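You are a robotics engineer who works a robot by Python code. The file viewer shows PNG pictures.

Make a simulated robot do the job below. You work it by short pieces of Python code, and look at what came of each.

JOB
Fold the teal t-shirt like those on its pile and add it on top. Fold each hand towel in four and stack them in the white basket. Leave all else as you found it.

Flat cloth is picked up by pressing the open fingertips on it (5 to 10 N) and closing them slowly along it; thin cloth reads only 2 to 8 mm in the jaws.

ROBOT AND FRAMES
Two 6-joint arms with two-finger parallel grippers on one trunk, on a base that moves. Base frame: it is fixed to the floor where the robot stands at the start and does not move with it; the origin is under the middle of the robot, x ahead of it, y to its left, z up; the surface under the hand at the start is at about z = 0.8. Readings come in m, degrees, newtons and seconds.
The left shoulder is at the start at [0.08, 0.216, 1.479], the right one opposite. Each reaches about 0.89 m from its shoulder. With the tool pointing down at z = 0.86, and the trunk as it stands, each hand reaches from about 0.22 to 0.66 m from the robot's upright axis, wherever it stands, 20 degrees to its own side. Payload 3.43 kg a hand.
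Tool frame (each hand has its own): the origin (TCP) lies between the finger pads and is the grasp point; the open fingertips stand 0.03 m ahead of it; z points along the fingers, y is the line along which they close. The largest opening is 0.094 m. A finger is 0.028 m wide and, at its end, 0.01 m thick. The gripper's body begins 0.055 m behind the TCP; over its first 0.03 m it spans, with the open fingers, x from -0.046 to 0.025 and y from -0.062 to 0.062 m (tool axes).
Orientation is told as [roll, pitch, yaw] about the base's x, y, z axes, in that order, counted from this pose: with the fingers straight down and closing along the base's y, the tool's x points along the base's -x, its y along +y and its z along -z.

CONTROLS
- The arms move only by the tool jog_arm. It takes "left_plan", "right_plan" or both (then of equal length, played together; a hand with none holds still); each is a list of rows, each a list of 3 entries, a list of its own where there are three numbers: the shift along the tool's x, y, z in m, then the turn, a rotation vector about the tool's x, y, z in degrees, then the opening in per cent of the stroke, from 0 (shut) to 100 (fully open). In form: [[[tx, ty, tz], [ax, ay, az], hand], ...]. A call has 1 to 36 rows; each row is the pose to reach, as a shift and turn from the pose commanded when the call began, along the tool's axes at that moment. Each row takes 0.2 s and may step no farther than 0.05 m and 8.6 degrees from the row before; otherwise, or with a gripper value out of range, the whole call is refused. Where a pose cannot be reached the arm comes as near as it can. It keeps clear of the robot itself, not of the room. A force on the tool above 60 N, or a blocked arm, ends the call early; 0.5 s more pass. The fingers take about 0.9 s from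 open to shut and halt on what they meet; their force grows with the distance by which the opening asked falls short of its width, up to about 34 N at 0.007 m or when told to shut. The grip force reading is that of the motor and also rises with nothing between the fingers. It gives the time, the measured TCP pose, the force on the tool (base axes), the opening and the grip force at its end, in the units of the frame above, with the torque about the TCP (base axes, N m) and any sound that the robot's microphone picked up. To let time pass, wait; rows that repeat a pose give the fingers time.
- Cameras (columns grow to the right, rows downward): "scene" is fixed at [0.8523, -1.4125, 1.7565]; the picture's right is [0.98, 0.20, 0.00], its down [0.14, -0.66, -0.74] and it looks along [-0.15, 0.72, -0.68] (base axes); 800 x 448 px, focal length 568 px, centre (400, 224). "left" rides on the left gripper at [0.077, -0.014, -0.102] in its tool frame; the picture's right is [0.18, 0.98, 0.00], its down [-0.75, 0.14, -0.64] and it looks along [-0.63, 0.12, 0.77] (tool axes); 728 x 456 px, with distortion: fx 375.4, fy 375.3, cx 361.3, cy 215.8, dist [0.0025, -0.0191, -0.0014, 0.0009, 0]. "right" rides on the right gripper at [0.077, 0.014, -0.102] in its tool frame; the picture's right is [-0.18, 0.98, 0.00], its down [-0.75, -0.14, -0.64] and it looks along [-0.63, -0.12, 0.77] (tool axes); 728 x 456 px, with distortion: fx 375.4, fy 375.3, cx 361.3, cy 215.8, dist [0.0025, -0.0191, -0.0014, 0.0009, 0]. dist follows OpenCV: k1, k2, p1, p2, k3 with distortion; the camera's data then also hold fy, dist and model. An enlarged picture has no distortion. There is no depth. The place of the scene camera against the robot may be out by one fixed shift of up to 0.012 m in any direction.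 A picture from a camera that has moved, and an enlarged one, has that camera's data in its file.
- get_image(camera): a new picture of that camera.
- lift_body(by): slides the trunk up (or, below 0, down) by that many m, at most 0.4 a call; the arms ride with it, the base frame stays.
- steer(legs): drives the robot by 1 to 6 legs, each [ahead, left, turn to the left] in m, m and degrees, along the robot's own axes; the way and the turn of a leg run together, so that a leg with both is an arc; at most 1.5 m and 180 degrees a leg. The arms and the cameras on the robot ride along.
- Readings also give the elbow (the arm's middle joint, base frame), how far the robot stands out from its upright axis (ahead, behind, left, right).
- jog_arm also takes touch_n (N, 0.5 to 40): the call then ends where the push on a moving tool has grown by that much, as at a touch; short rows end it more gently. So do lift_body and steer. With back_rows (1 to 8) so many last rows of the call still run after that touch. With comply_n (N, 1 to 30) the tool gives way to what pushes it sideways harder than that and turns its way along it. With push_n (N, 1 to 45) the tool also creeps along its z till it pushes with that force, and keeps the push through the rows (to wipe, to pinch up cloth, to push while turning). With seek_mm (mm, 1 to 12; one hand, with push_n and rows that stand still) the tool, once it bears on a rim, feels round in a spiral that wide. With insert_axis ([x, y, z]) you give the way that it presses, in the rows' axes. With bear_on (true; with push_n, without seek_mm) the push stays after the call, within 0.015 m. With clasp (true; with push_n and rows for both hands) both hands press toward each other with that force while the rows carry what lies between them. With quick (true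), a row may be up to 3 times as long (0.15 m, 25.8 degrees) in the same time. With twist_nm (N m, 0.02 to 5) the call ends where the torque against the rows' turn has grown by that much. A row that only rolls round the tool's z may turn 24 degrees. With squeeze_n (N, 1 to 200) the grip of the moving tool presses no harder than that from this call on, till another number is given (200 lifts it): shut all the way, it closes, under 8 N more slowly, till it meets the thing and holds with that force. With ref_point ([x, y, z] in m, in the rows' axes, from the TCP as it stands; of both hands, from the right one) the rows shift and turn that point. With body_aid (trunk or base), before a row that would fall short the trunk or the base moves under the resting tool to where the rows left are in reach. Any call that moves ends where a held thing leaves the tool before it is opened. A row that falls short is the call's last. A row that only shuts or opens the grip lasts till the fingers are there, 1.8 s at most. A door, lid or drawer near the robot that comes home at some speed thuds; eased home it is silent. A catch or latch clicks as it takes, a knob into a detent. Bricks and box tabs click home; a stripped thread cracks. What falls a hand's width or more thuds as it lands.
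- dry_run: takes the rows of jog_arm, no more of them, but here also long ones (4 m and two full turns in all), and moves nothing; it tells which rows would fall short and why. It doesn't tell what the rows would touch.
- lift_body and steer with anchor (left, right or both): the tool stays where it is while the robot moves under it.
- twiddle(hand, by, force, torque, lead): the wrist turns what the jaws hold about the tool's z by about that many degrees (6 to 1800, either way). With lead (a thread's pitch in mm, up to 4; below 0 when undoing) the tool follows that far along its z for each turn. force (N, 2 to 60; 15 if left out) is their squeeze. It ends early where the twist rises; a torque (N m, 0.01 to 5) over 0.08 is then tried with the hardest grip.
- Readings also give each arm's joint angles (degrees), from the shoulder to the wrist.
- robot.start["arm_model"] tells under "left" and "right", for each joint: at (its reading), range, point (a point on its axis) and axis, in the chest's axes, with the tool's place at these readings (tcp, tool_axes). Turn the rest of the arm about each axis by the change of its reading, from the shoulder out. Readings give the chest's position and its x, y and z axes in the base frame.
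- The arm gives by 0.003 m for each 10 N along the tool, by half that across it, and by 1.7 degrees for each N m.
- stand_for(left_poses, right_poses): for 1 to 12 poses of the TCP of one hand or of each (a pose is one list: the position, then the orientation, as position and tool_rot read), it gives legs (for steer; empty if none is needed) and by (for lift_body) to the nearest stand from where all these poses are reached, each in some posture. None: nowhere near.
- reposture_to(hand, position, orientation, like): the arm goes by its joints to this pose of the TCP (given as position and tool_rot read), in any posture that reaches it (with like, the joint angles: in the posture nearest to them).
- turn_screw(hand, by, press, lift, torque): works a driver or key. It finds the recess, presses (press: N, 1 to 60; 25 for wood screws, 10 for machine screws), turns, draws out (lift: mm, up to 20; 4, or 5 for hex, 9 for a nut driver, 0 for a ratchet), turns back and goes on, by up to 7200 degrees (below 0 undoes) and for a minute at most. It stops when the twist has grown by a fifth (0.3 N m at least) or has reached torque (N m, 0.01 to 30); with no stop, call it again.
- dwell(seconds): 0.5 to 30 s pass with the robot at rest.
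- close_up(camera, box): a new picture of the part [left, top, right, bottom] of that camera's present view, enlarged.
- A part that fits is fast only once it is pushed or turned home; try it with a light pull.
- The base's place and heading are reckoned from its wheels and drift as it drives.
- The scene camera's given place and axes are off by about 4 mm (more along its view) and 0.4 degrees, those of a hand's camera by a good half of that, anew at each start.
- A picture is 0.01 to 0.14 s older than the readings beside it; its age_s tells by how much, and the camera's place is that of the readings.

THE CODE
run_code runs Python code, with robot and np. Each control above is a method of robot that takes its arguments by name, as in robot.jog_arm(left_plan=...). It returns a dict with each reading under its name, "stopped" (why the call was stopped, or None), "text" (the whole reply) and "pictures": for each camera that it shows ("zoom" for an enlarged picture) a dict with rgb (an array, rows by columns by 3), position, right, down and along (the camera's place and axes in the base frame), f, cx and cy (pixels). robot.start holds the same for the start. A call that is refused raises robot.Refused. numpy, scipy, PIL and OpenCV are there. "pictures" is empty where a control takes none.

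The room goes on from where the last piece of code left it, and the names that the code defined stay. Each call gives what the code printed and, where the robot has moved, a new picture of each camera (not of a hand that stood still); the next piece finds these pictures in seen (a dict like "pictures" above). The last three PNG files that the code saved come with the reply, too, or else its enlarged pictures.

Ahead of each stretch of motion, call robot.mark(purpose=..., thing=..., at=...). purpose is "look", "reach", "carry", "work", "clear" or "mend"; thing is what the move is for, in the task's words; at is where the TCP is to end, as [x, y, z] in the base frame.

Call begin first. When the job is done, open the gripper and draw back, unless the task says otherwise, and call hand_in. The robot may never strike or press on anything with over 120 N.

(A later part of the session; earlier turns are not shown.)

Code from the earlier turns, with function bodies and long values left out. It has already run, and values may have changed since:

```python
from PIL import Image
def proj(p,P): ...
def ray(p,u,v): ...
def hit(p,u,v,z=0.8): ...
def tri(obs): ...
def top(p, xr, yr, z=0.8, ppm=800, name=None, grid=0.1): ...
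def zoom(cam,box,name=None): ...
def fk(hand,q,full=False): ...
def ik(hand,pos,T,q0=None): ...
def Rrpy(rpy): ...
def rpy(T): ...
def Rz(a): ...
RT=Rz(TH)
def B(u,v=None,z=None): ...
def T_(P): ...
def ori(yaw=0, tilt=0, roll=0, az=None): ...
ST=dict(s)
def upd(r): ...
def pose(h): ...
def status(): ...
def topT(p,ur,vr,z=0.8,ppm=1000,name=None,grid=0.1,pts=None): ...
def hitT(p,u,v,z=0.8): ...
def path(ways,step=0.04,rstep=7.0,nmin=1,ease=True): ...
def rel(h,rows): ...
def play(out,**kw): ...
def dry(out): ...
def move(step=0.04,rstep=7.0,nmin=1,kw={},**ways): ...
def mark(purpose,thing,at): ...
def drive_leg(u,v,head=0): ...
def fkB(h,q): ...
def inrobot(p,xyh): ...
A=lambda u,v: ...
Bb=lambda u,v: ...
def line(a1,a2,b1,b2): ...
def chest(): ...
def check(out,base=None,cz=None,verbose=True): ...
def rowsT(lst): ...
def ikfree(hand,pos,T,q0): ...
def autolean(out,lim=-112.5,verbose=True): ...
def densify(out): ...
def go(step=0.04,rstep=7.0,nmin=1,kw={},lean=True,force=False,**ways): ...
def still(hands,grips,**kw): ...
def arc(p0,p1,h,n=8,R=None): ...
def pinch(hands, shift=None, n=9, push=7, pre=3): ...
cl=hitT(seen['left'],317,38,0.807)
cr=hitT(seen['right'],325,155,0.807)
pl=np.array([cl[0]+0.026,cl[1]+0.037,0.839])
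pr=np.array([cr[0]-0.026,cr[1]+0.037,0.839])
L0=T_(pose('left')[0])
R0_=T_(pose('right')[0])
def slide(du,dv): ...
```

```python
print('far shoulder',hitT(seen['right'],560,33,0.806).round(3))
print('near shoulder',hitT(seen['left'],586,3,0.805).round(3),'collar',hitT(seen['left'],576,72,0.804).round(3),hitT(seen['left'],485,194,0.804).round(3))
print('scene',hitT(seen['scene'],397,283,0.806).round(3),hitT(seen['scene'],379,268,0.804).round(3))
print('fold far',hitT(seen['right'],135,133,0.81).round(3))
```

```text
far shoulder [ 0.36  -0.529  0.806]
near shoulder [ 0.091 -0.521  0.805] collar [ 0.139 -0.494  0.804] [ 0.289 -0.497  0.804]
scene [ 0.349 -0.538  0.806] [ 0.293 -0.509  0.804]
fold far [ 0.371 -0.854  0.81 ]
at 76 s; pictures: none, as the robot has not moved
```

```python
r=go(left=[((0.106,-0.618,0.915),ori(0)),((0.107,-0.595,0.85),None)],right=[((0.338,-0.62,0.915),ori(0)),((0.338,-0.599,0.85),None)],step=0.03)
status()
Pa={k:robot.get_image(camera=k)['pictures'][k] for k in('left','right')}
Image.fromarray(np.vstack([Pa['left']['rgb'],Pa['right']['rgb']])).save('a.png')
r=still(['left','right'],[56])
status()
```

```text
t 78.2 stopped None base [0.0305, -0.9304, 35.1] [-0.23  -0.982] chest z 1.372
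left uvz [ 0.1068 -0.5942  0.8503] rpy [-0.  -0.2 -0. ] F [1.0, 0.3, 1.7] open 0.0079 gf 16.9 q [-22.3, 18.3, 0.0, 81.2, 0.1, -99.3, -22.7]
right uvz [ 0.3385 -0.5976  0.851 ] rpy [0.  0.1 0.2] F [-0.4, 1.0, 2.2] open 0.0079 gf 18.3 q [-8.2, 50.2, 0.0, 25.9, 0.1, -76.1, 53.1]
t 80.9 stopped None base [0.0305, -0.9304, 35.1] [-0.23  -0.982] chest z 1.3719
left uvz [ 0.1078 -0.5946  0.8496] rpy [-0.2  0.2  0.1] F [-0.6, -0.3, 0.5] open 0.0528 gf 0.0 q [-22.4, 18.6, 0.0, 80.7, 0.1, -99.5, -22.6]
right uvz [ 0.3383 -0.5986  0.8495] rpy [-0.   0.1  0.1] F [-0.3, -0.3, -0.3] open 0.0523 gf 0.0 q [-8.2, 49.6, 0.0, 26.7, 0.1, -76.5, 53.1]
at 81 s; pictures: scene, right, left, a.png
```

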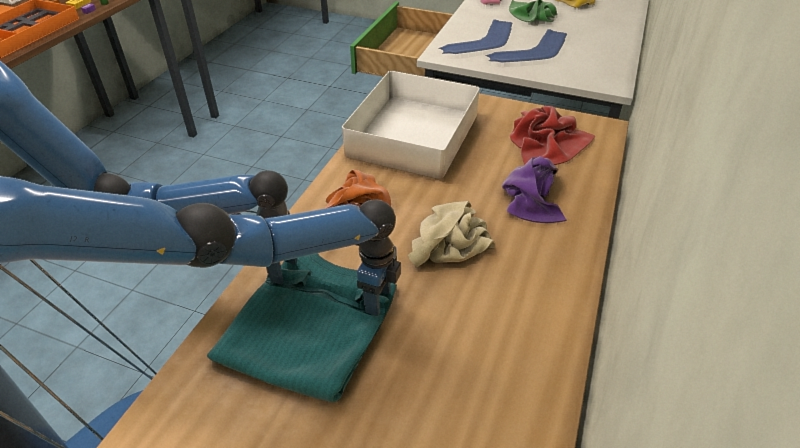

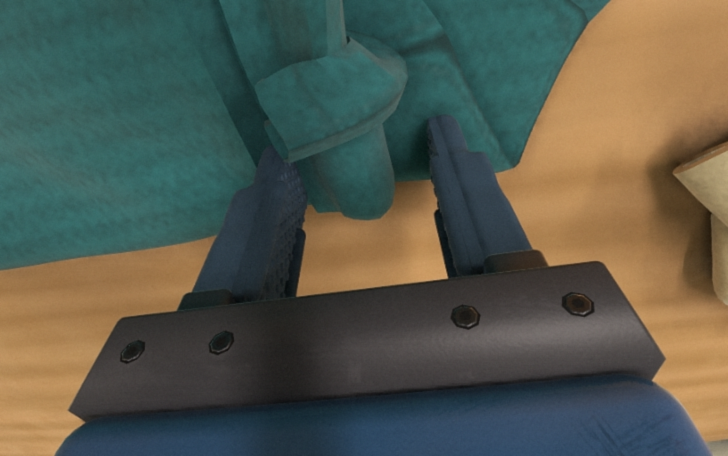

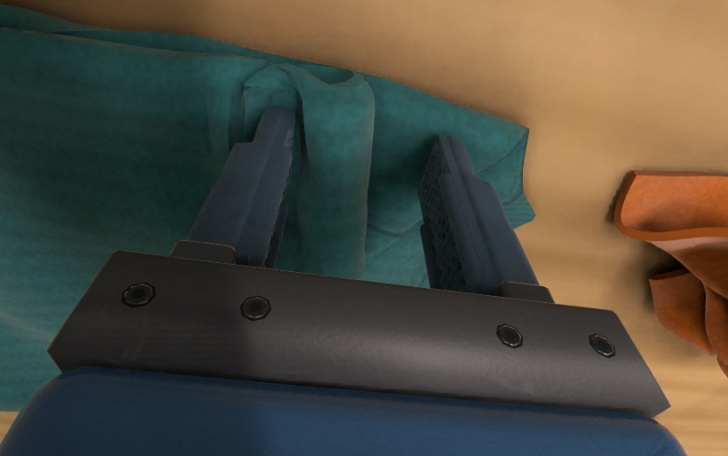

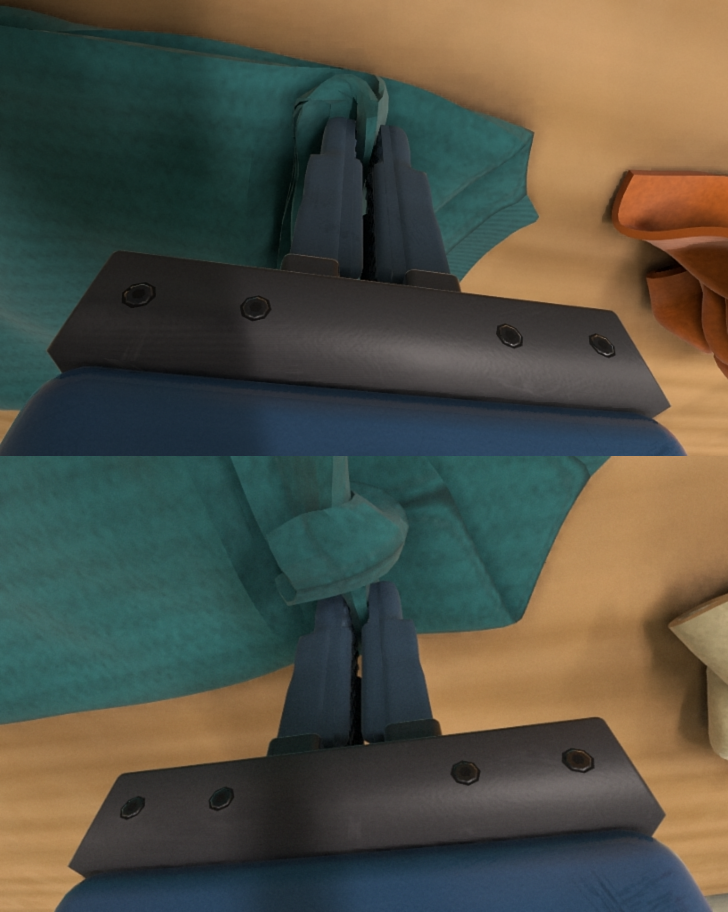

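```python
mark('work','teal t-shirt',(0.107,-0.505,0.88))
r=go(left=[((0.107,-0.575,0.844),None),((0.107,-0.515,0.844),None),((0.107,-0.505,0.88),None)],
     right=[((0.336,-0.58,0.844),None),((0.333,-0.52,0.844),None),((0.33,-0.512,0.88),None)],step=0.022)
status()
```

```text
right lean [2, 6, 12, 18, 20, 16, 14]
t 83.1 stopped None base [0.0305, -0.9304, 35.1] [-0.23  -0.982] chest z 1.3719
left uvz [ 0.1063 -0.5048  0.8801] rpy [-0.2 -0.2 -0. ] F [0.8, -1.3, -0.4] open 0.0523 gf 0.0 q [-12.9, 25.5, 0.0, 75.6, 0.2, -101.0, -32.0]
right uvz [ 0.3298 -0.5124  0.8797] rpy [12.1 -7.5 -0.8] F [-1.6, -1.1, -0.6] open 0.0523 gf 0.0 q [-13.3, 54.4, 0.0, 21.7, -0.1, -61.9, 58.4]
at 83 s; pictures: scene, right, left
```

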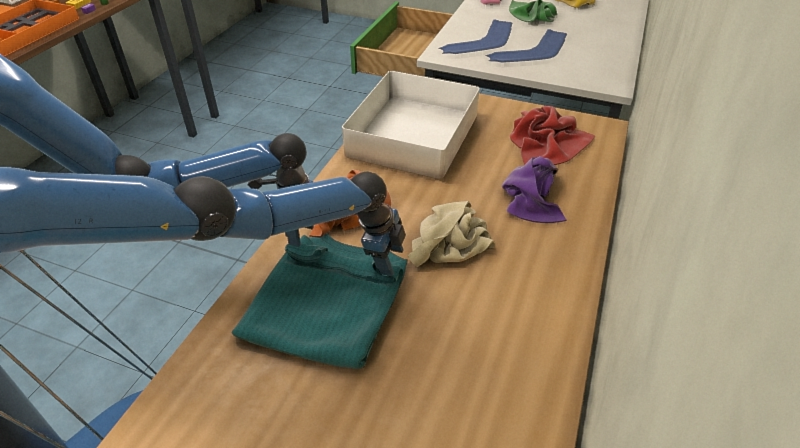

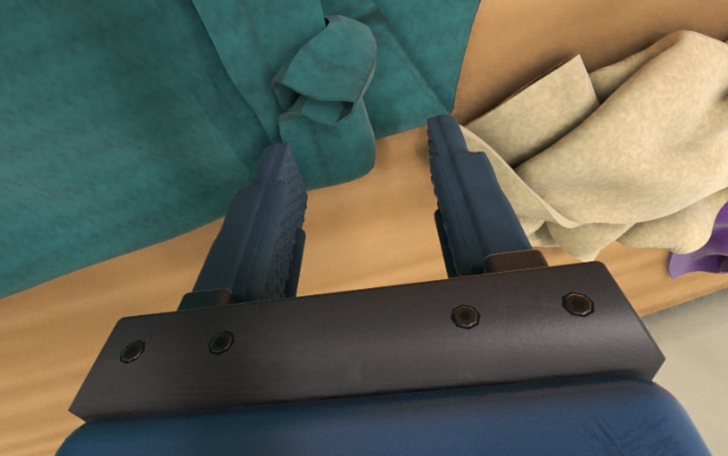

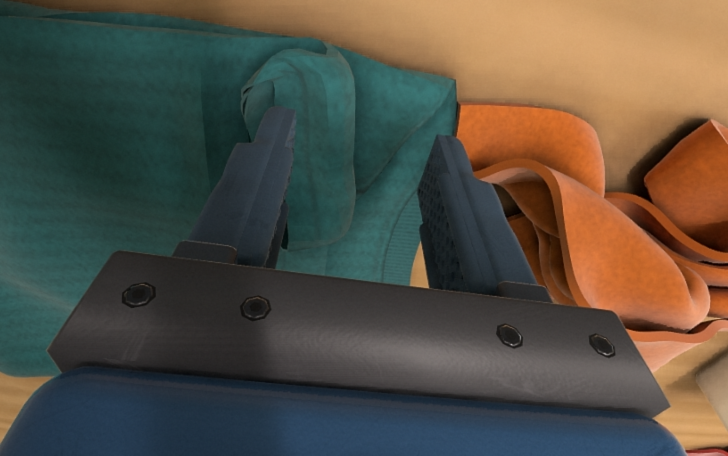

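```python
P6={k:dict(v) for k,v in seen.items()}
zs=zoom('scene',[265,215,425,305],'z1.png'); zl=zoom('left',[170,0,480,290],'z2.png'); zr=zoom('right',[160,0,480,220],'z3.png')
```

```text
at 83 s; pictures: z1.png, z2.png, z3.png
```

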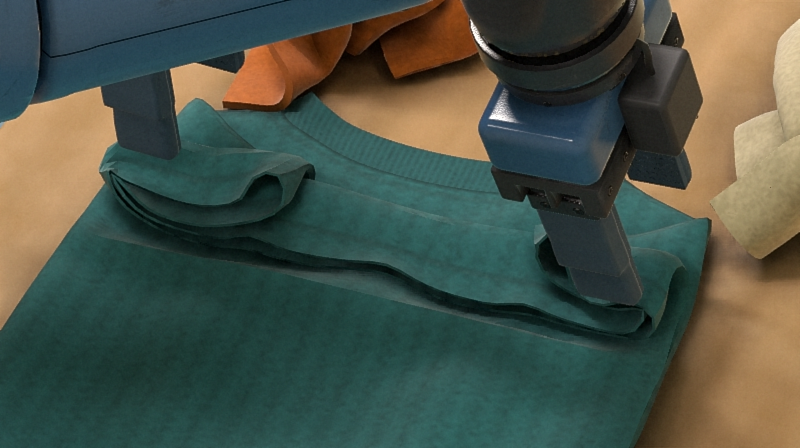

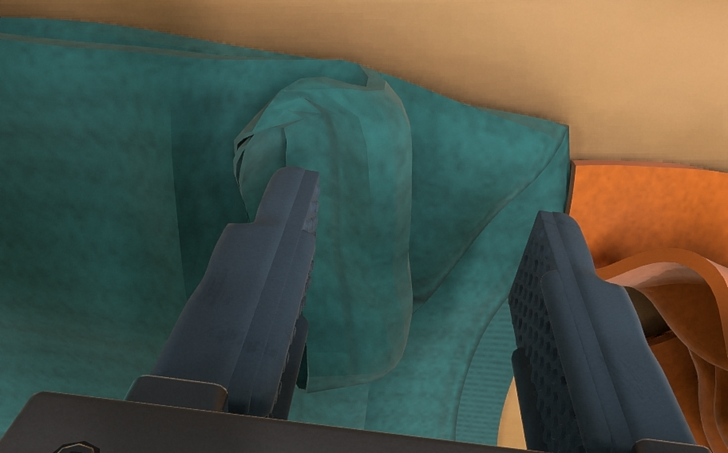

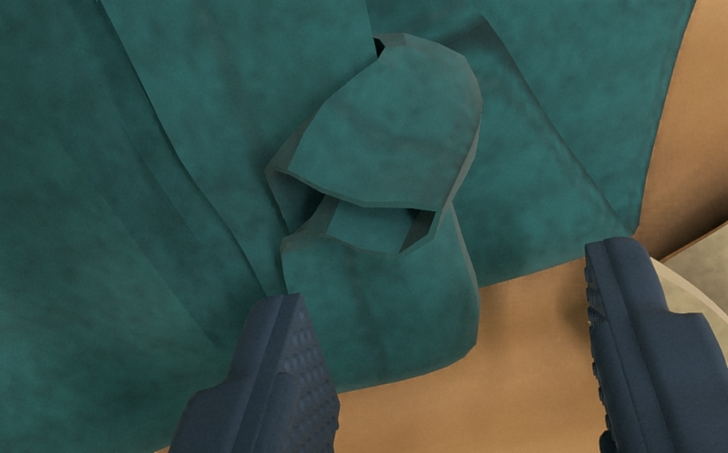

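```python
zoom('scene',[215,290,400,395],'z1.png')
for uv in [(233,333),(362,368)]: print(hitT(seen['scene'],*uv,0.808).round(3))
mark('reach','teal t-shirt',(0.11,-0.755,0.88))
r=go(left=[((0.11,-0.60,0.90),None),((0.11,-0.755,0.885),ori(0),52)],right=[((0.33,-0.60,0.90),ori(0)),((0.33,-0.755,0.885),ori(0),52)])
status()
```

```text
[ 0.087 -0.787  0.808]
[ 0.367 -0.768  0.808]
t 85.1 stopped None base [0.0305, -0.9304, 35.1] [-0.23  -0.982] chest z 1.3719
left uvz [ 0.1105 -0.7555  0.8842] rpy [0.2 0.2 0.1] F [-0.9, -1.9, 0.7] open 0.0492 gf 0.0 q [-42.6, 13.9, 0.0, 93.6, -0.3, -107.7, -2.4]
right uvz [ 0.3297 -0.7554  0.8864] rpy [0.1 0.1 0. ] F [1.2, -0.7, 0.6] open 0.0492 gf 0.0 q [2.3, 20.4, 0.0, 84.6, 0.1, -105.0, 42.7]
at 85 s; pictures: scene, right, left, z1.png
```

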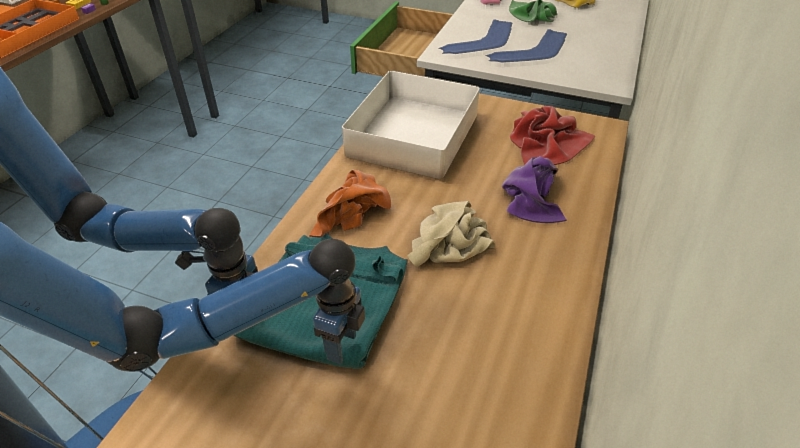

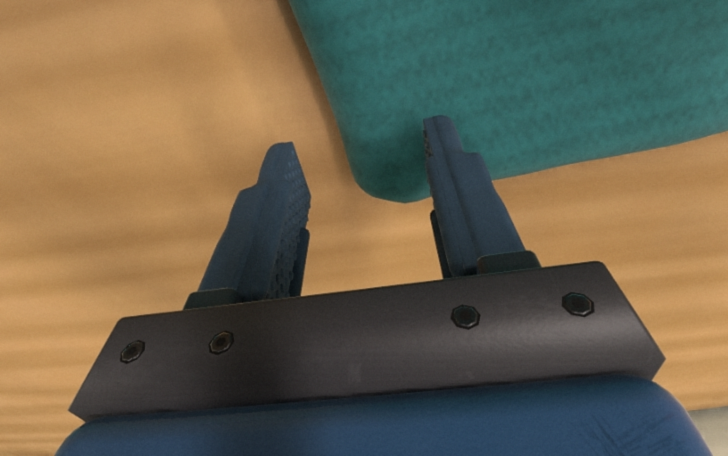

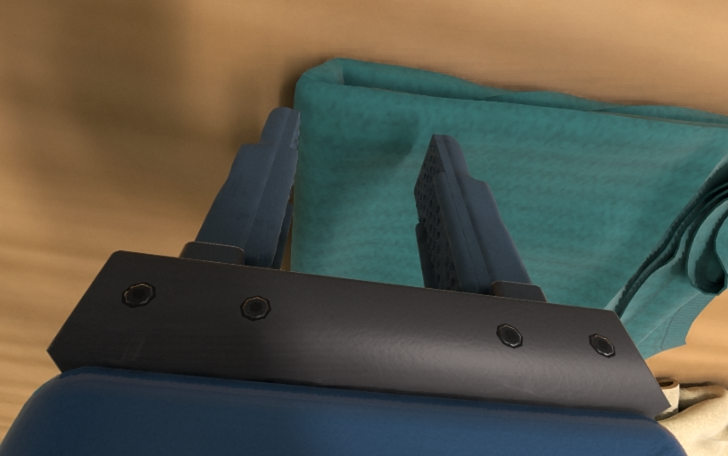

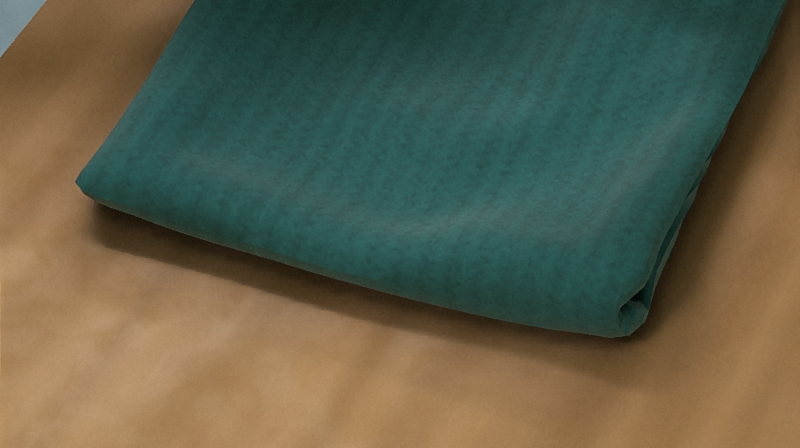

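```python
nl=[hitT(seen['left'],*uv,0.814).round(3) for uv in [(297,95),(291,265),(335,59),(728,127)]]
nr=[hitT(seen['right'],*uv,0.814).round(3) for uv in [(292,5),(353,178),(400,203),(728,133)]]
print(nl,nr)
print('collar tips scene',hitT(zs,313,94,0.804).round(3),'shoulders',hitT(zs,198,99,0.806).round(3),hitT(zs,710,218,0.806).round(3))
```

```text
[array([ 0.109, -0.786,  0.814]), array([ 0.227, -0.781,  0.814]), array([ 0.089, -0.771,  0.814]), array([ 0.085, -0.57 ,  0.814])] [array([ 0.281, -0.775,  0.814]), array([ 0.369, -0.768,  0.814]), array([ 0.392, -0.744,  0.814]), array([ 0.378, -0.571,  0.814])]
collar tips scene [ 0.132 -0.45   0.804] shoulders [ 0.083 -0.475  0.806] [ 0.344 -0.46   0.806]
at 85 s; pictures: none, as the robot has not moved
```

```python
pl=np.array([0.116,-0.767,0.843]); pr=np.array([0.350,-0.751,0.843])
r=go(left=[(pl+[0,0,0.02],ori(4)),(pl,None)],right=[(pr+[0,0,0.02],ori(4)),(pr,None)],step=0.02)
status()
mark('work','teal t-shirt',pl+[0,0.015,0])
r=pinch(['left','right'],dict(left=[0,0.015,0],right=[0,0.015,0]),pre=6,n=10,push=8)
status()
zoom('scene',[215,290,400,395],'z1.png');
```

```text
t 86.3 stopped None base [0.0305, -0.9304, 35.1] [-0.23  -0.982] chest z 1.372
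left uvz [ 0.1161 -0.7667  0.8437] rpy [-0.   0.1  4. ] F [-0.4, -2.4, 3.2] open 0.0492 gf 0.1 q [-44.0, 13.9, 0.0, 86.3, 0.0, -100.3, 3.0]
right uvz [ 0.3504 -0.7506  0.8435] rpy [-0.4  0.2  4.2] F [0.0, -0.8, 2.0] open 0.0492 gf 0.4 q [3.4, 23.3, 0.0, 72.4, -0.2, -96.1, 37.5]
t 90.0 stopped None base [0.0305, -0.9305, 35.1] [-0.23  -0.983] chest z 1.372
left uvz [ 0.1163 -0.7534  0.8388] rpy [-0.   0.1  3.7] F [0.1, -3.0, 8.7] open 0.0077 gf 24.5 q [-42.1, 14.1, 0.0, 85.0, 0.1, -99.3, 0.8]
right uvz [ 0.3497 -0.7372  0.8395] rpy [-0.3  0.   4. ] F [-1.0, -3.6, 8.3] open 0.0082 gf 23.1 q [2.1, 25.0, 0.0, 68.9, -0.2, -94.1, 38.9]
at 90 s; pictures: scene, right, left, z1.png
```

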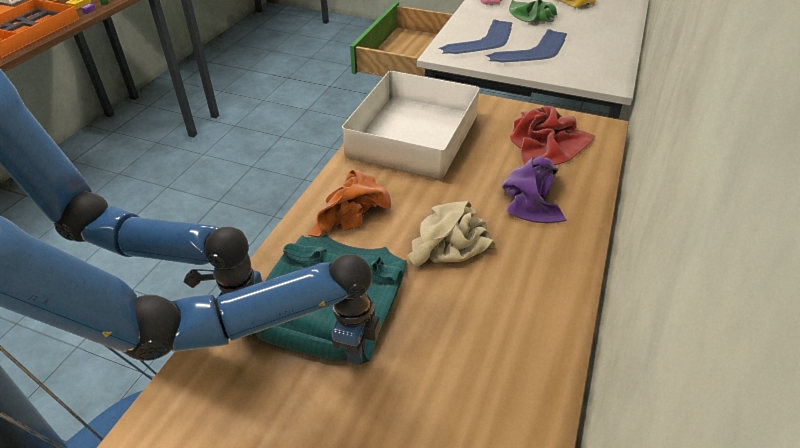

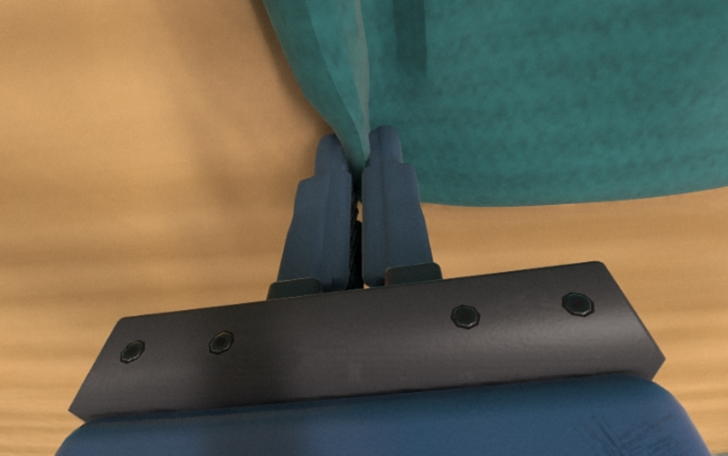

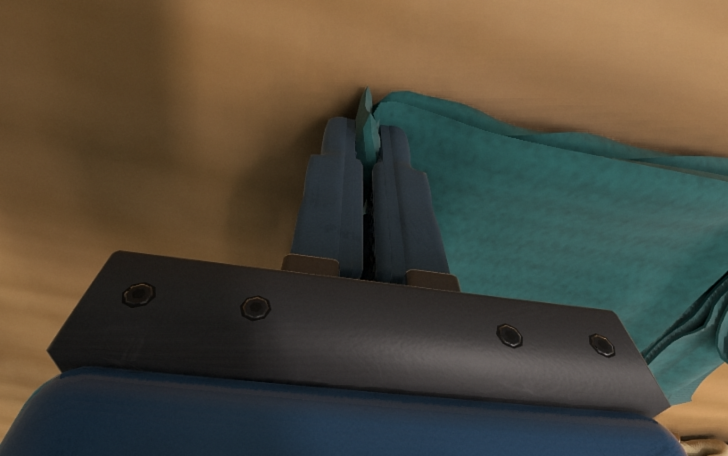

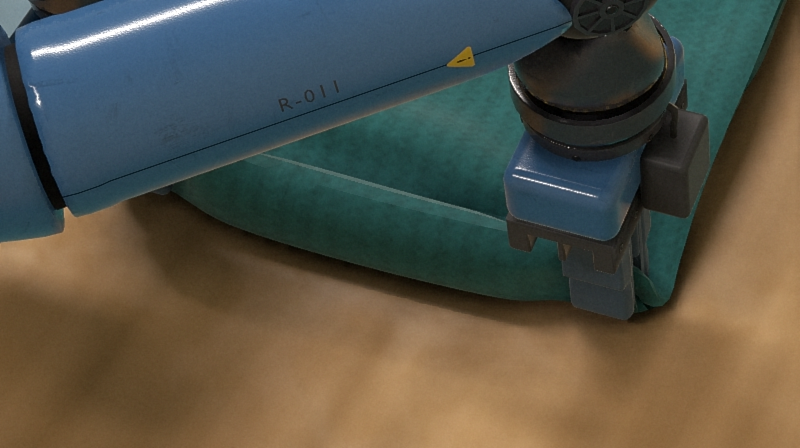

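```python
L0=T_(pose('left')[0]);R0_=T_(pose('right')[0]); C0=(L0+R0_)/2; HW=np.linalg.norm((R0_-L0)[:2])/2; print(C0,HW)
def bar(ws,hw):
    W=dict(left=[],right=[])
    for c,ang,lean in ws:
        d=np.array([np.cos(np.radians(ang)),np.sin(np.radians(ang)),0])*hw; R=ori(ang,lean,az=ang+90)
        W['left'].append((np.array(c)-d,R)); W['right'].append((np.array(c)+d,R))
    return W
W=bar([(C0+[-0.005,0.005,0.05],2,3),((0.19,-0.72,0.97),-14,14),((0.145,-0.69,1.04),-31,25),((0.105,-0.65,1.085),-45,32)],HW)
out=path(W,0.035,7); check(out); print(dry(out))
```

```text
[ 0.23300226 -0.74527937  0.83915   ] 0.11701646251703224
left err [0, 0, 0, 5, 12, 14, 13, 10, 6, 2, 0] min elbow z 1.02 q [ -19.    8.    0.  137.  -11. -114.  -78.]
right err [0, 0, 0, 0, 0, 0, 0, 0, 0, 0, 0] min elbow z 1.02 q [ -19.    8.    0.  137.  -11. -114.  102.]
left hand would fall short: row 5, 6, 7, 8 (row 5: joint 5 at its end (1 is at the shoulder); short by 0.03 m and 5.0 degrees; another posture of the arm reaches the last pose; with body_aid the robot looks for a place from which the rows are in reach)
at 93 s; pictures: scene
```

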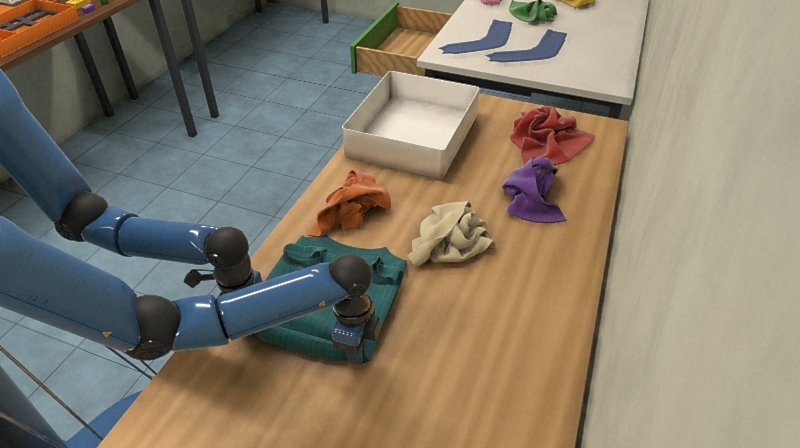

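```python
W=bar([(C0+[0,0.0,0.05],0,4),((0.215,-0.735,0.965),-17,17),((0.195,-0.715,1.03),-33,26),((0.175,-0.695,1.08),-45,31)],HW)
out=path(W,0.035,7); check(out)
mark('carry','teal t-shirt',(0.45,-1.377,0.865))
r=go(step=0.035,**W); status()
```

```text
left err [0, 0, 0, 0, 1, 1, 0, 0, 0, 0] min elbow z 1.03 q [ -30.   15.    0.  126.  -16. -113.  -70.]
right err [0, 0, 0, 0, 0, 0, 0, 0, 0, 0] min elbow z 1.02 q [  -3.    9.    0.  136.   -2. -113.   92.]
left lean [0, 0, 0, 1, 2, 2, 2, 1, 0, 0]
right lean [0, 0, 0, 0, 0, 0, 0, 0, 0, 1]
t 96.3 stopped None base [0.0305, -0.9304, 35.1] [-0.23  -0.982] chest z 1.3719
left uvz [ 0.0909 -0.6102  1.0778] rpy [ 31.4  -0.1 -44.8] F [0.5, -2.2, -1.3] open 0.0072 gf 23.5 q [-30.4, 14.0, 0.0, 127.0, -16.6, -112.4, -69.7]
right uvz [ 0.2582 -0.7764  1.077 ] rpy [ 32.    0.1 -44.8] F [-0.9, 1.1, -0.9] open 0.0074 gf 21.1 q [-3.1, 7.6, 0.0, 136.0, -1.5, -111.5, 92.0]
at 96 s; pictures: scene, right, left
```

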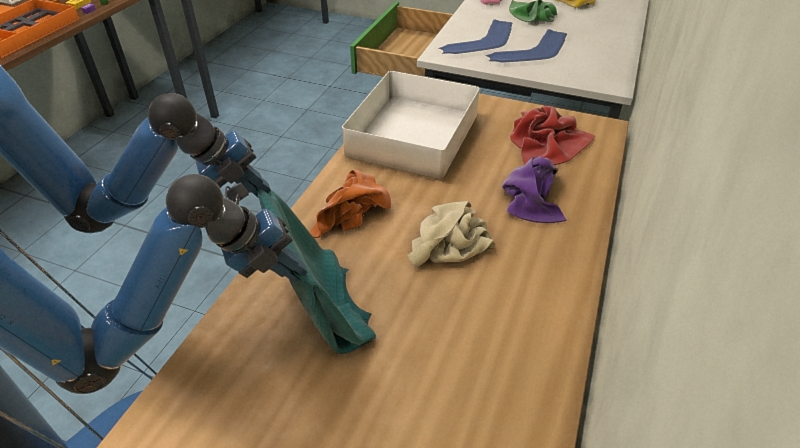

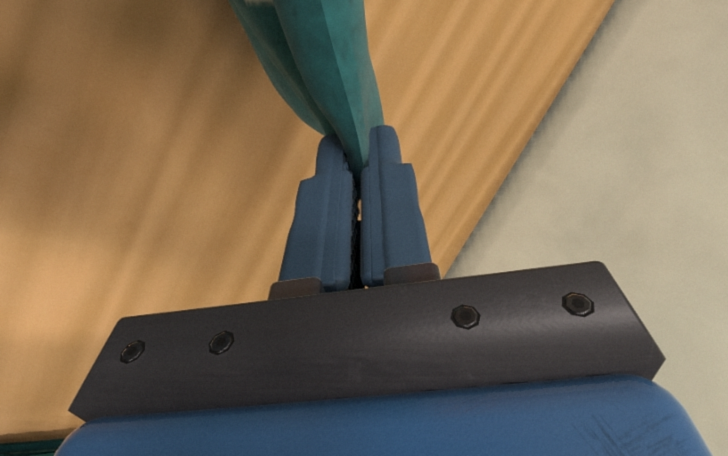

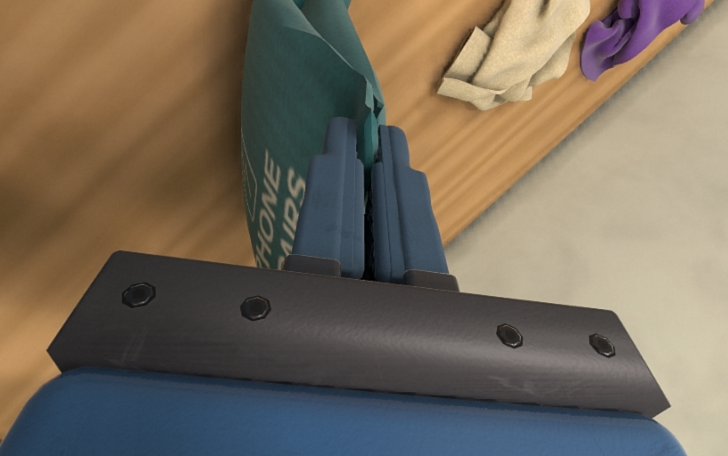

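```python
for uv in [(0,186),(100,118),(190,135),(215,117),(110,116)]: print(hitT(seen['scene'],*uv,0.0).round(2))
leg=drive_leg(-0.57,-0.85,0); print(leg)
r=upd(robot.steer(legs=[leg])); status()
```

```text
[-1.97  0.01  0.  ]
[-1.97  0.68  0.  ]
[-1.38  0.72  0.  ]
[-1.36  0.93  0.  ]
[-1.93  0.72  0.  ]
[-0.2712, 0.2584, -44.7]
t 100.6 stopped None base [-0.2832, -0.7462, -9.8] [-0.57  -0.853] chest z 1.3719
left uvz [-0.0752 -0.8228  1.0768] rpy [ 31.4   0.  -89.9] F [-1.1, -2.4, 0.8] open 0.007 gf 22.4 q [-30.5, 13.9, 0.0, 127.0, -16.7, -112.3, -69.5]
right uvz [-0.0752 -1.0584  1.0757] rpy [ 31.9   0.2 -90.3] F [-0.7, 1.7, -0.6] open 0.0072 gf 20.8 q [-3.2, 7.6, 0.0, 135.8, -1.8, -111.5, 92.2]
at 101 s; pictures: scene, right, left
```

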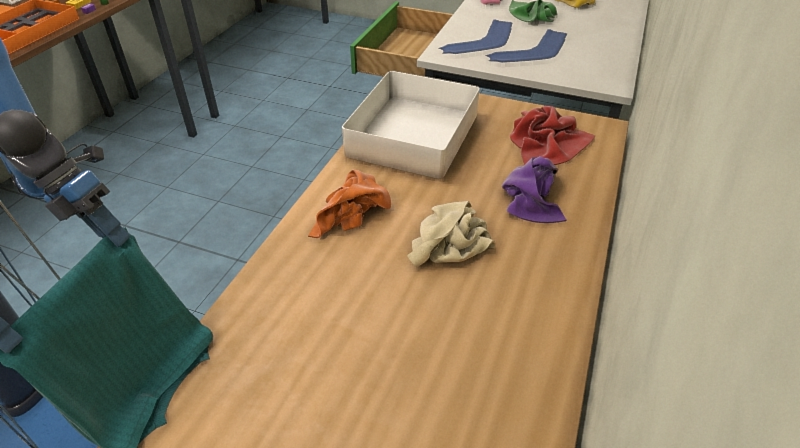

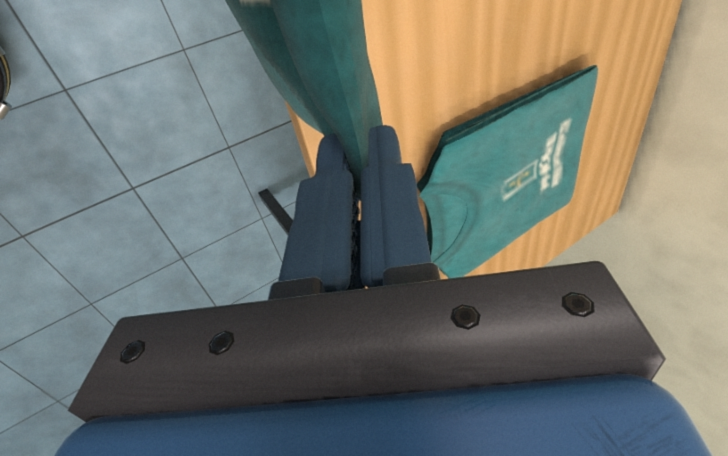

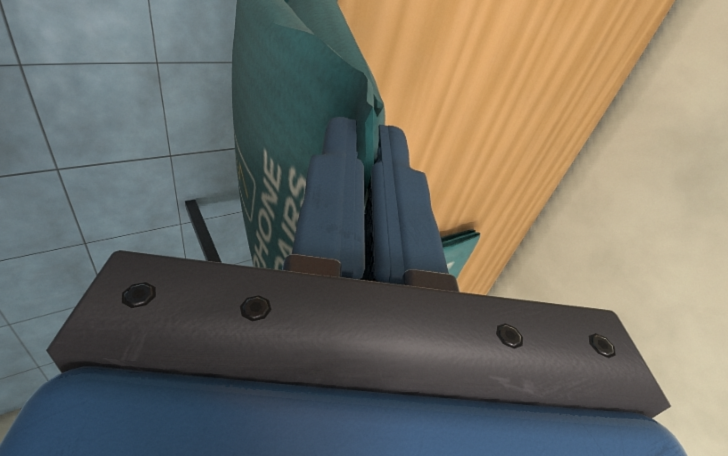

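```python
zoom('scene',[0,220,260,448],'z1.png')
print('pile',[hitT(seen['right'],*uv,0.832).round(3) for uv in [(597,66),(444,131),(571,202),(455,279)]])
print('leg',hitT(seen['right'],262,192,0).round(3),hitT(seen['left'],190,202,0).round(3))
r=upd(robot.steer(legs=[[-0.11,-0.08,0]])); status()
```

```text
pile [array([ 0.479, -1.247,  0.832]), array([ 0.166, -1.223,  0.832]), array([ 0.484, -1.526,  0.832]), array([ 0.172, -1.52 ,  0.832])]
leg [ 0.03  -1.689  0.   ] [ 0.032 -1.682  0.   ]
t 102.8 stopped None base [-0.4045, -0.8122, -10.1] [-0.678 -0.938] chest z 1.3719
left uvz [-0.1843 -0.9     1.076 ] rpy [ 31.3  -0.1 -90. ] F [-1.6, -3.0, 1.7] open 0.007 gf 22.4 q [-30.5, 13.9, 0.0, 127.0, -16.7, -112.3, -69.5]
right uvz [-0.1844 -1.1357  1.0755] rpy [ 31.8   0.  -90.4] F [0.9, -1.4, 0.9] open 0.0072 gf 21.0 q [-3.2, 7.6, 0.0, 135.8, -1.8, -111.5, 92.2]
at 103 s; pictures: scene, right, left, z1.png
```

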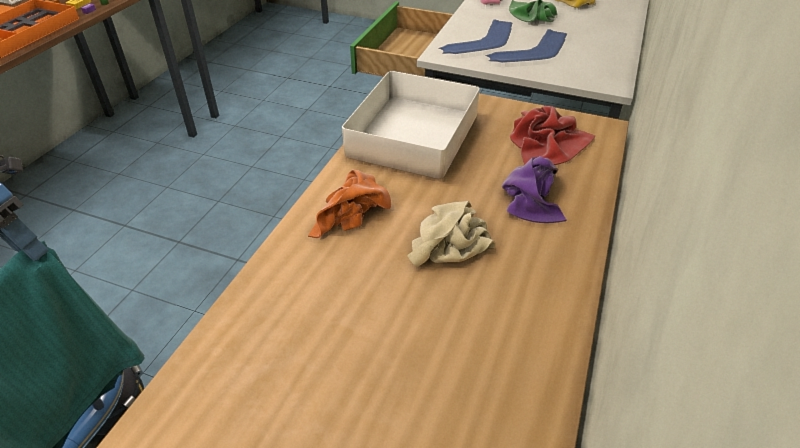

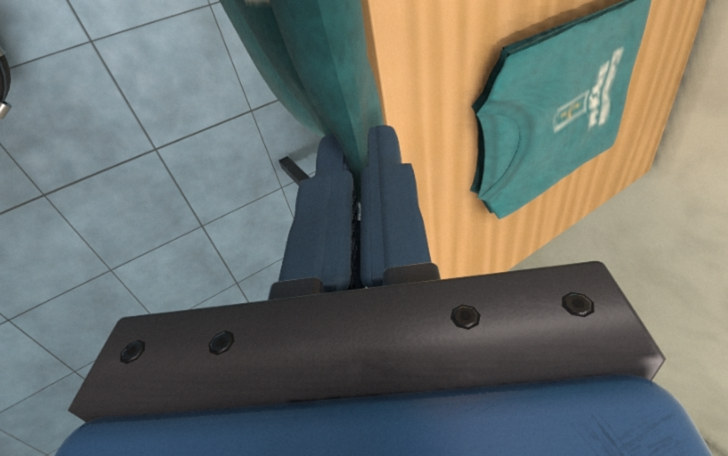

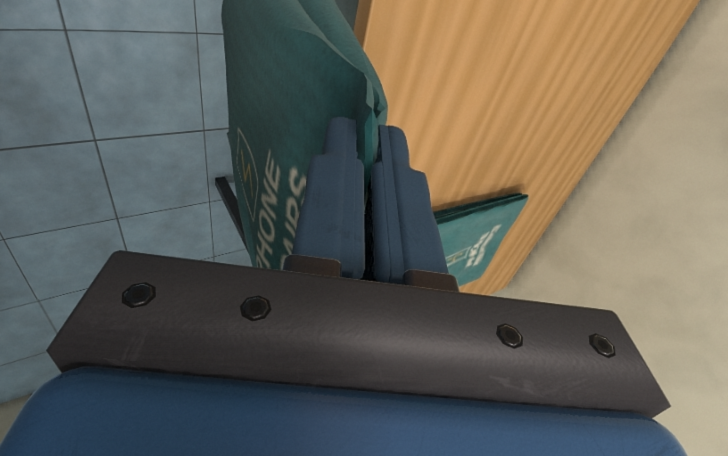

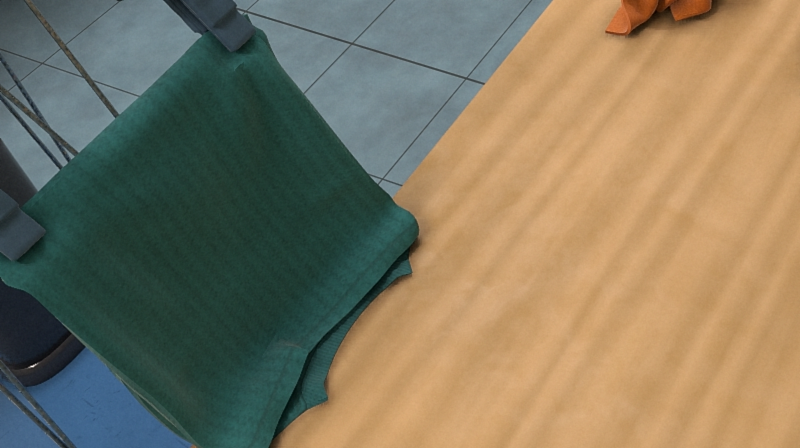

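```python
leg=drive_leg(-0.66,-1.295,0); print(leg)
r=upd(robot.steer(legs=[leg])); status()
leg=drive_leg(-0.30,-1.295,0); print(leg)
r=upd(robot.steer(legs=[leg])); status()
```

```text
[0.0198, -0.3565, 0.5]
t 108.8 stopped None base [-0.4418, -1.1703, -9.3] [-0.655 -1.298] chest z 1.3719
left uvz [-0.1666 -1.2582  1.0772] rpy [ 31.5   0.  -89.5] F [0.0, -2.0, 0.7] open 0.0072 gf 22.5 q [-30.5, 13.9, 0.0, 127.0, -16.7, -112.3, -69.5]
right uvz [-0.1646 -1.4938  1.076 ] rpy [ 31.9   0.2 -89.8] F [0.3, -0.9, -1.0] open 0.0072 gf 20.2 q [-3.2, 7.6, 0.0, 135.9, -1.8, -111.5, 92.2]
[0.3554, 0.0018, -0.3]
t 112.7 stopped None base [-0.0941, -1.2286, -9.7] [-0.303 -1.297] chest z 1.3719
left uvz [ 0.1825 -1.2574  1.0775] rpy [ 31.5   0.  -89.6] F [-0.4, -1.5, 0.6] open 0.0072 gf 22.7 q [-30.5, 13.9, 0.0, 127.0, -16.7, -112.3, -69.5]
right uvz [ 0.184  -1.4929  1.0767] rpy [ 31.9   0.1 -90. ] F [-1.8, 1.7, -0.1] open 0.0072 gf 20.5 q [-3.2, 7.6, 0.0, 135.9, -1.8, -111.6, 92.2]
at 113 s; pictures: scene, right, left
```

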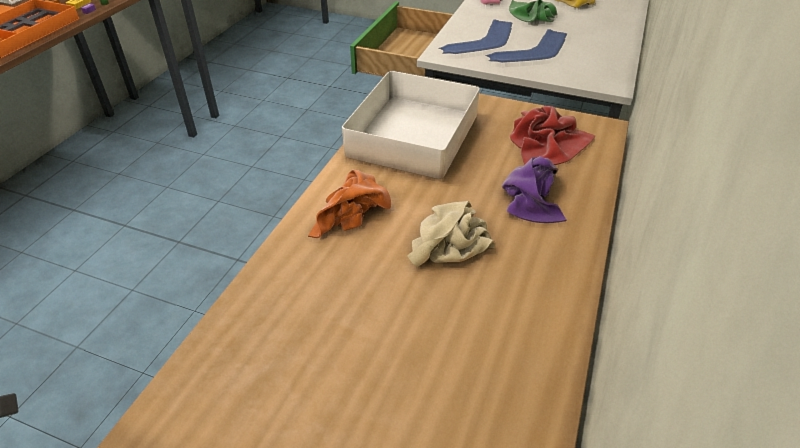

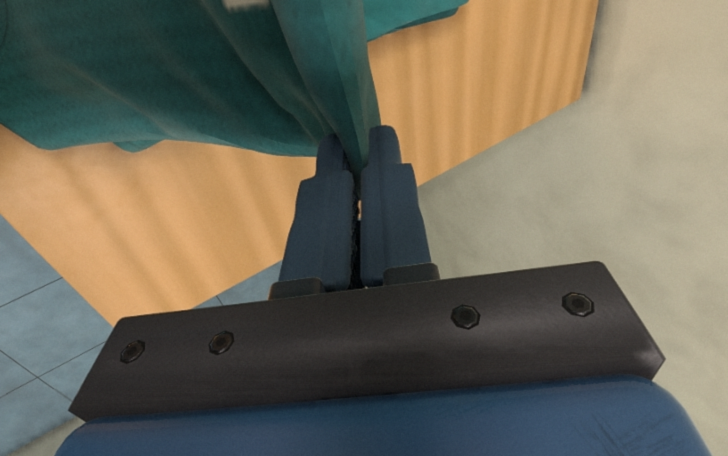

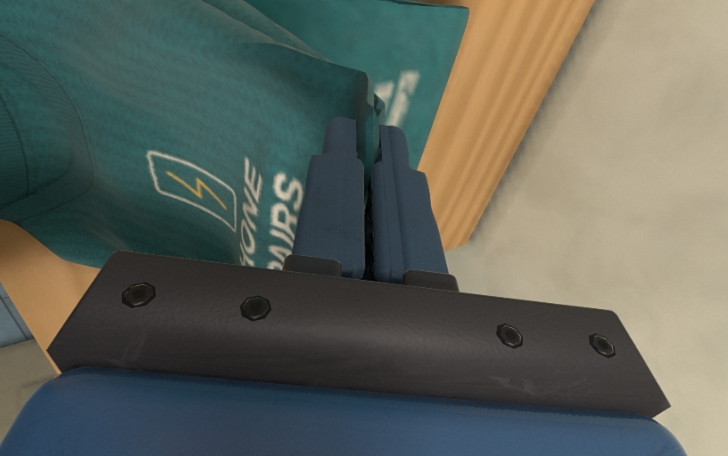

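```python
print('pile far-left',hitT(seen['left'],469,8,0.832).round(3),'far edge',hitT(seen['left'],422,160,0.832).round(3),'far-right',hitT(seen['right'],468,1,0.832).round(3),hitT(seen['right'],370,36,0.832).round(3))
print('packet right',[hitT(seen['right'],*uv,0.81).round(3) for uv in [(0,124),(40,147),(130,152)]])
print('packet L cam',[hitT(seen['left'],*uv,0.81).round(3) for uv in [(0,218),(60,258)]])
topT(seen['left'],(-0.05,0.6),(-1.7,-1.1),z=0.825,ppm=1000,name='topl.png',grid=0.05)
topT(seen['right'],(-0.05,0.6),(-1.7,-1.1),z=0.825,ppm=1000,name='topr.png',grid=0.05);
```

```text
pile far-left [ 0.473 -1.245  0.832] far edge [ 0.481 -1.444  0.832] far-right [ 0.47  -1.519  0.832] [ 0.342 -1.517  0.832]
packet right [array([ 0.036, -1.487,  0.81 ]), array([ 0.047, -1.512,  0.81 ]), array([ 0.1  , -1.542,  0.81 ])]
packet L cam [array([ 0.017, -1.441,  0.81 ]), array([ 0.044, -1.502,  0.81 ])]
at 113 s; pictures: topl.png, topr.png
```

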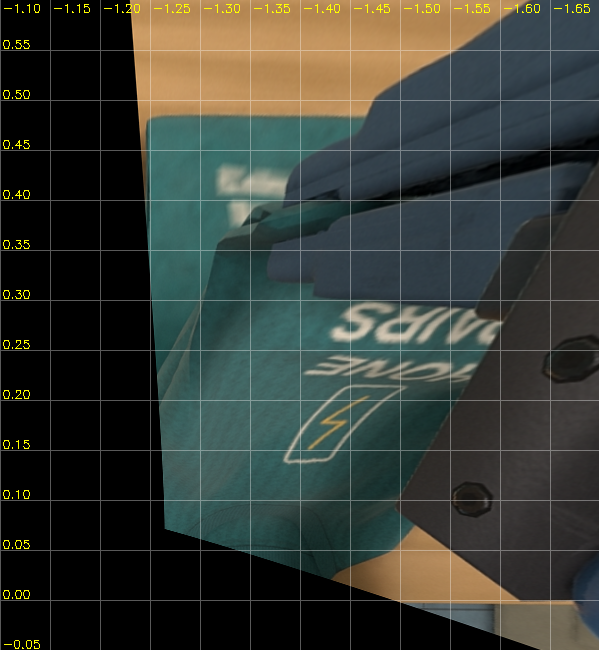

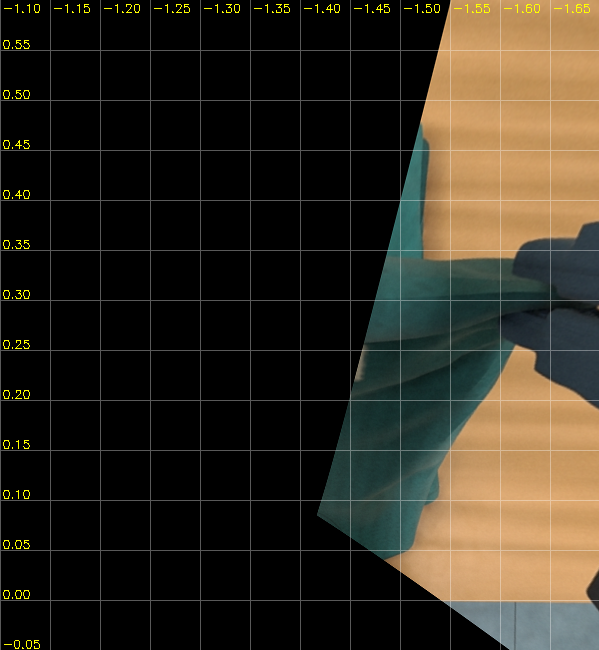

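```python
r=upd(robot.steer(legs=[[0.105,-0.004,0]])); 
L0=T_(pose('left')[0]);R0_=T_(pose('right')[0]); C0=(L0+R0_)/2; print(C0)
W=bar([((0.385,-1.380,0.985),-90,17),((0.435,-1.380,0.92),-90,6),((0.452,-1.380,0.882),-90,0)],0.1175)
r=go(step=0.028,**W); status()
```

```text
[ 0.28419973 -1.37957387  1.07795   ]
t 117.4 stopped None base [0.0016, -1.2477, -9.8] [-0.205 -1.3  ] chest z 1.3721
left uvz [ 0.4532 -1.2634  0.8835] rpy [ -0.1   0.  -90. ] F [-1.2, -3.1, 4.0] open 0.007 gf 22.5 q [-17.2, 48.3, 0.0, 35.6, 0.1, -84.0, -72.8]
right uvz [ 0.4536 -1.4974  0.8837] rpy [  0.2   0.3 -90.1] F [1.2, -0.6, 5.6] open 0.0072 gf 20.4 q [-1.6, 40.0, 0.0, 51.2, 0.3, -91.1, 91.7]
at 117 s; pictures: scene, right, left
```

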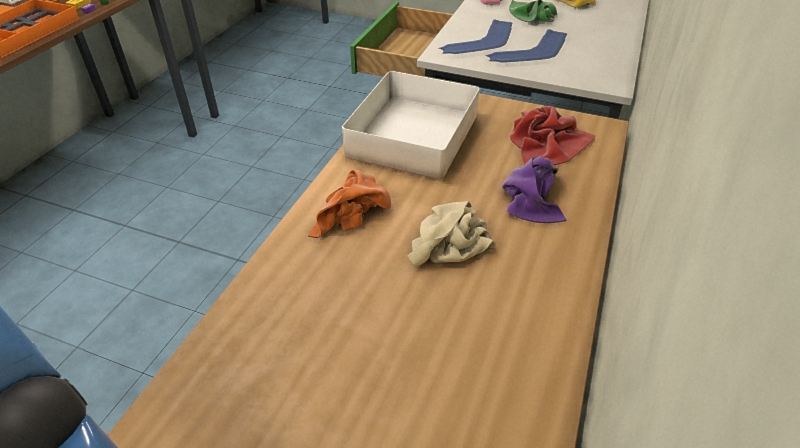

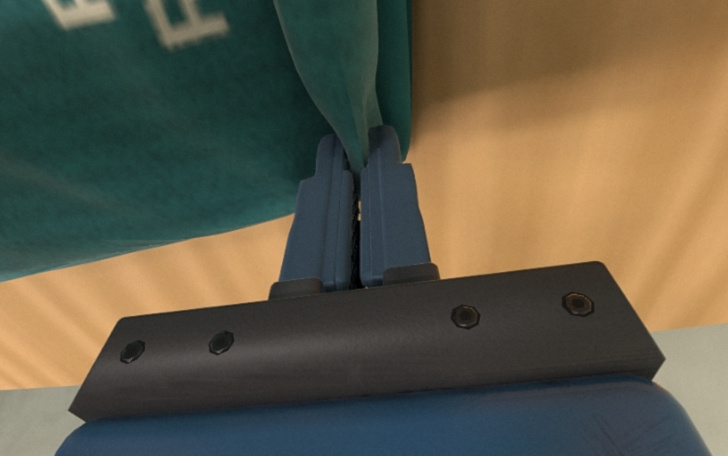

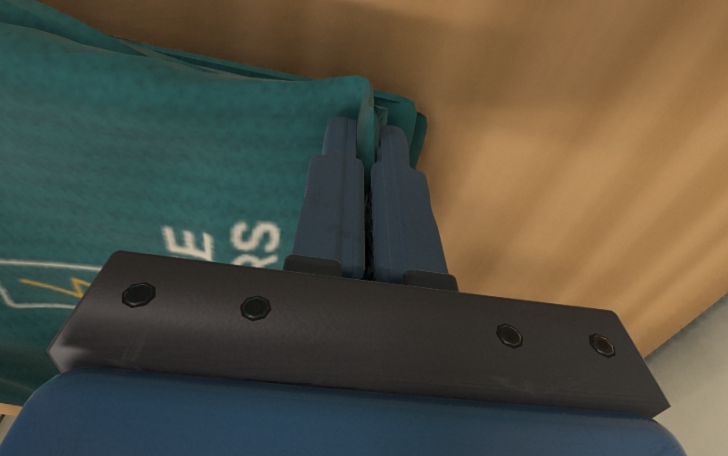

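```python
mark('clear','teal t-shirt',(0.30,-1.17,1.04))
r=still(['left','right'],[60])
r=go(left=[((0.457,-1.263,0.93),None,80),((0.38,-1.22,1.01),None,100),((0.30,-1.17,1.04),None)],right=[((0.457,-1.497,0.93),None,80),((0.38,-1.52,1.01),None,100),((0.28,-1.56,1.04),None)])
status()
pl_=robot.get_image(camera='left')['pictures']['left']
topT(pl_,(0.0,0.6),(-1.65,-1.1),z=0.85,ppm=1400,name='topl.png',grid=0.05);
```

```text
left lean [0, 0, 0, 5, 14, 19, 23, 24]
right lean [0, 0, 0, 8, 16, 20, 24, 25]
t 121.9 stopped None base [0.0016, -1.2477, -9.8] [-0.205 -1.3  ] chest z 1.3719
left uvz [ 0.2989 -1.1697  1.0374] rpy [ 23.5  -4.8 -91.2] F [-1.6, -2.0, 3.0] open 0.0936 gf 0.0 q [-11.4, 10.3, 0.0, 125.8, 0.3, -112.1, -78.6]
right uvz [ 0.279  -1.5597  1.0379] rpy [ 24.9  -2.5 -90.6] F [-0.6, 0.0, 0.9] open 0.0941 gf 0.1 q [6.5, 6.3, 0.0, 131.0, 0.2, -112.3, 83.7]
at 122 s; pictures: scene, right, left, topl.png
```

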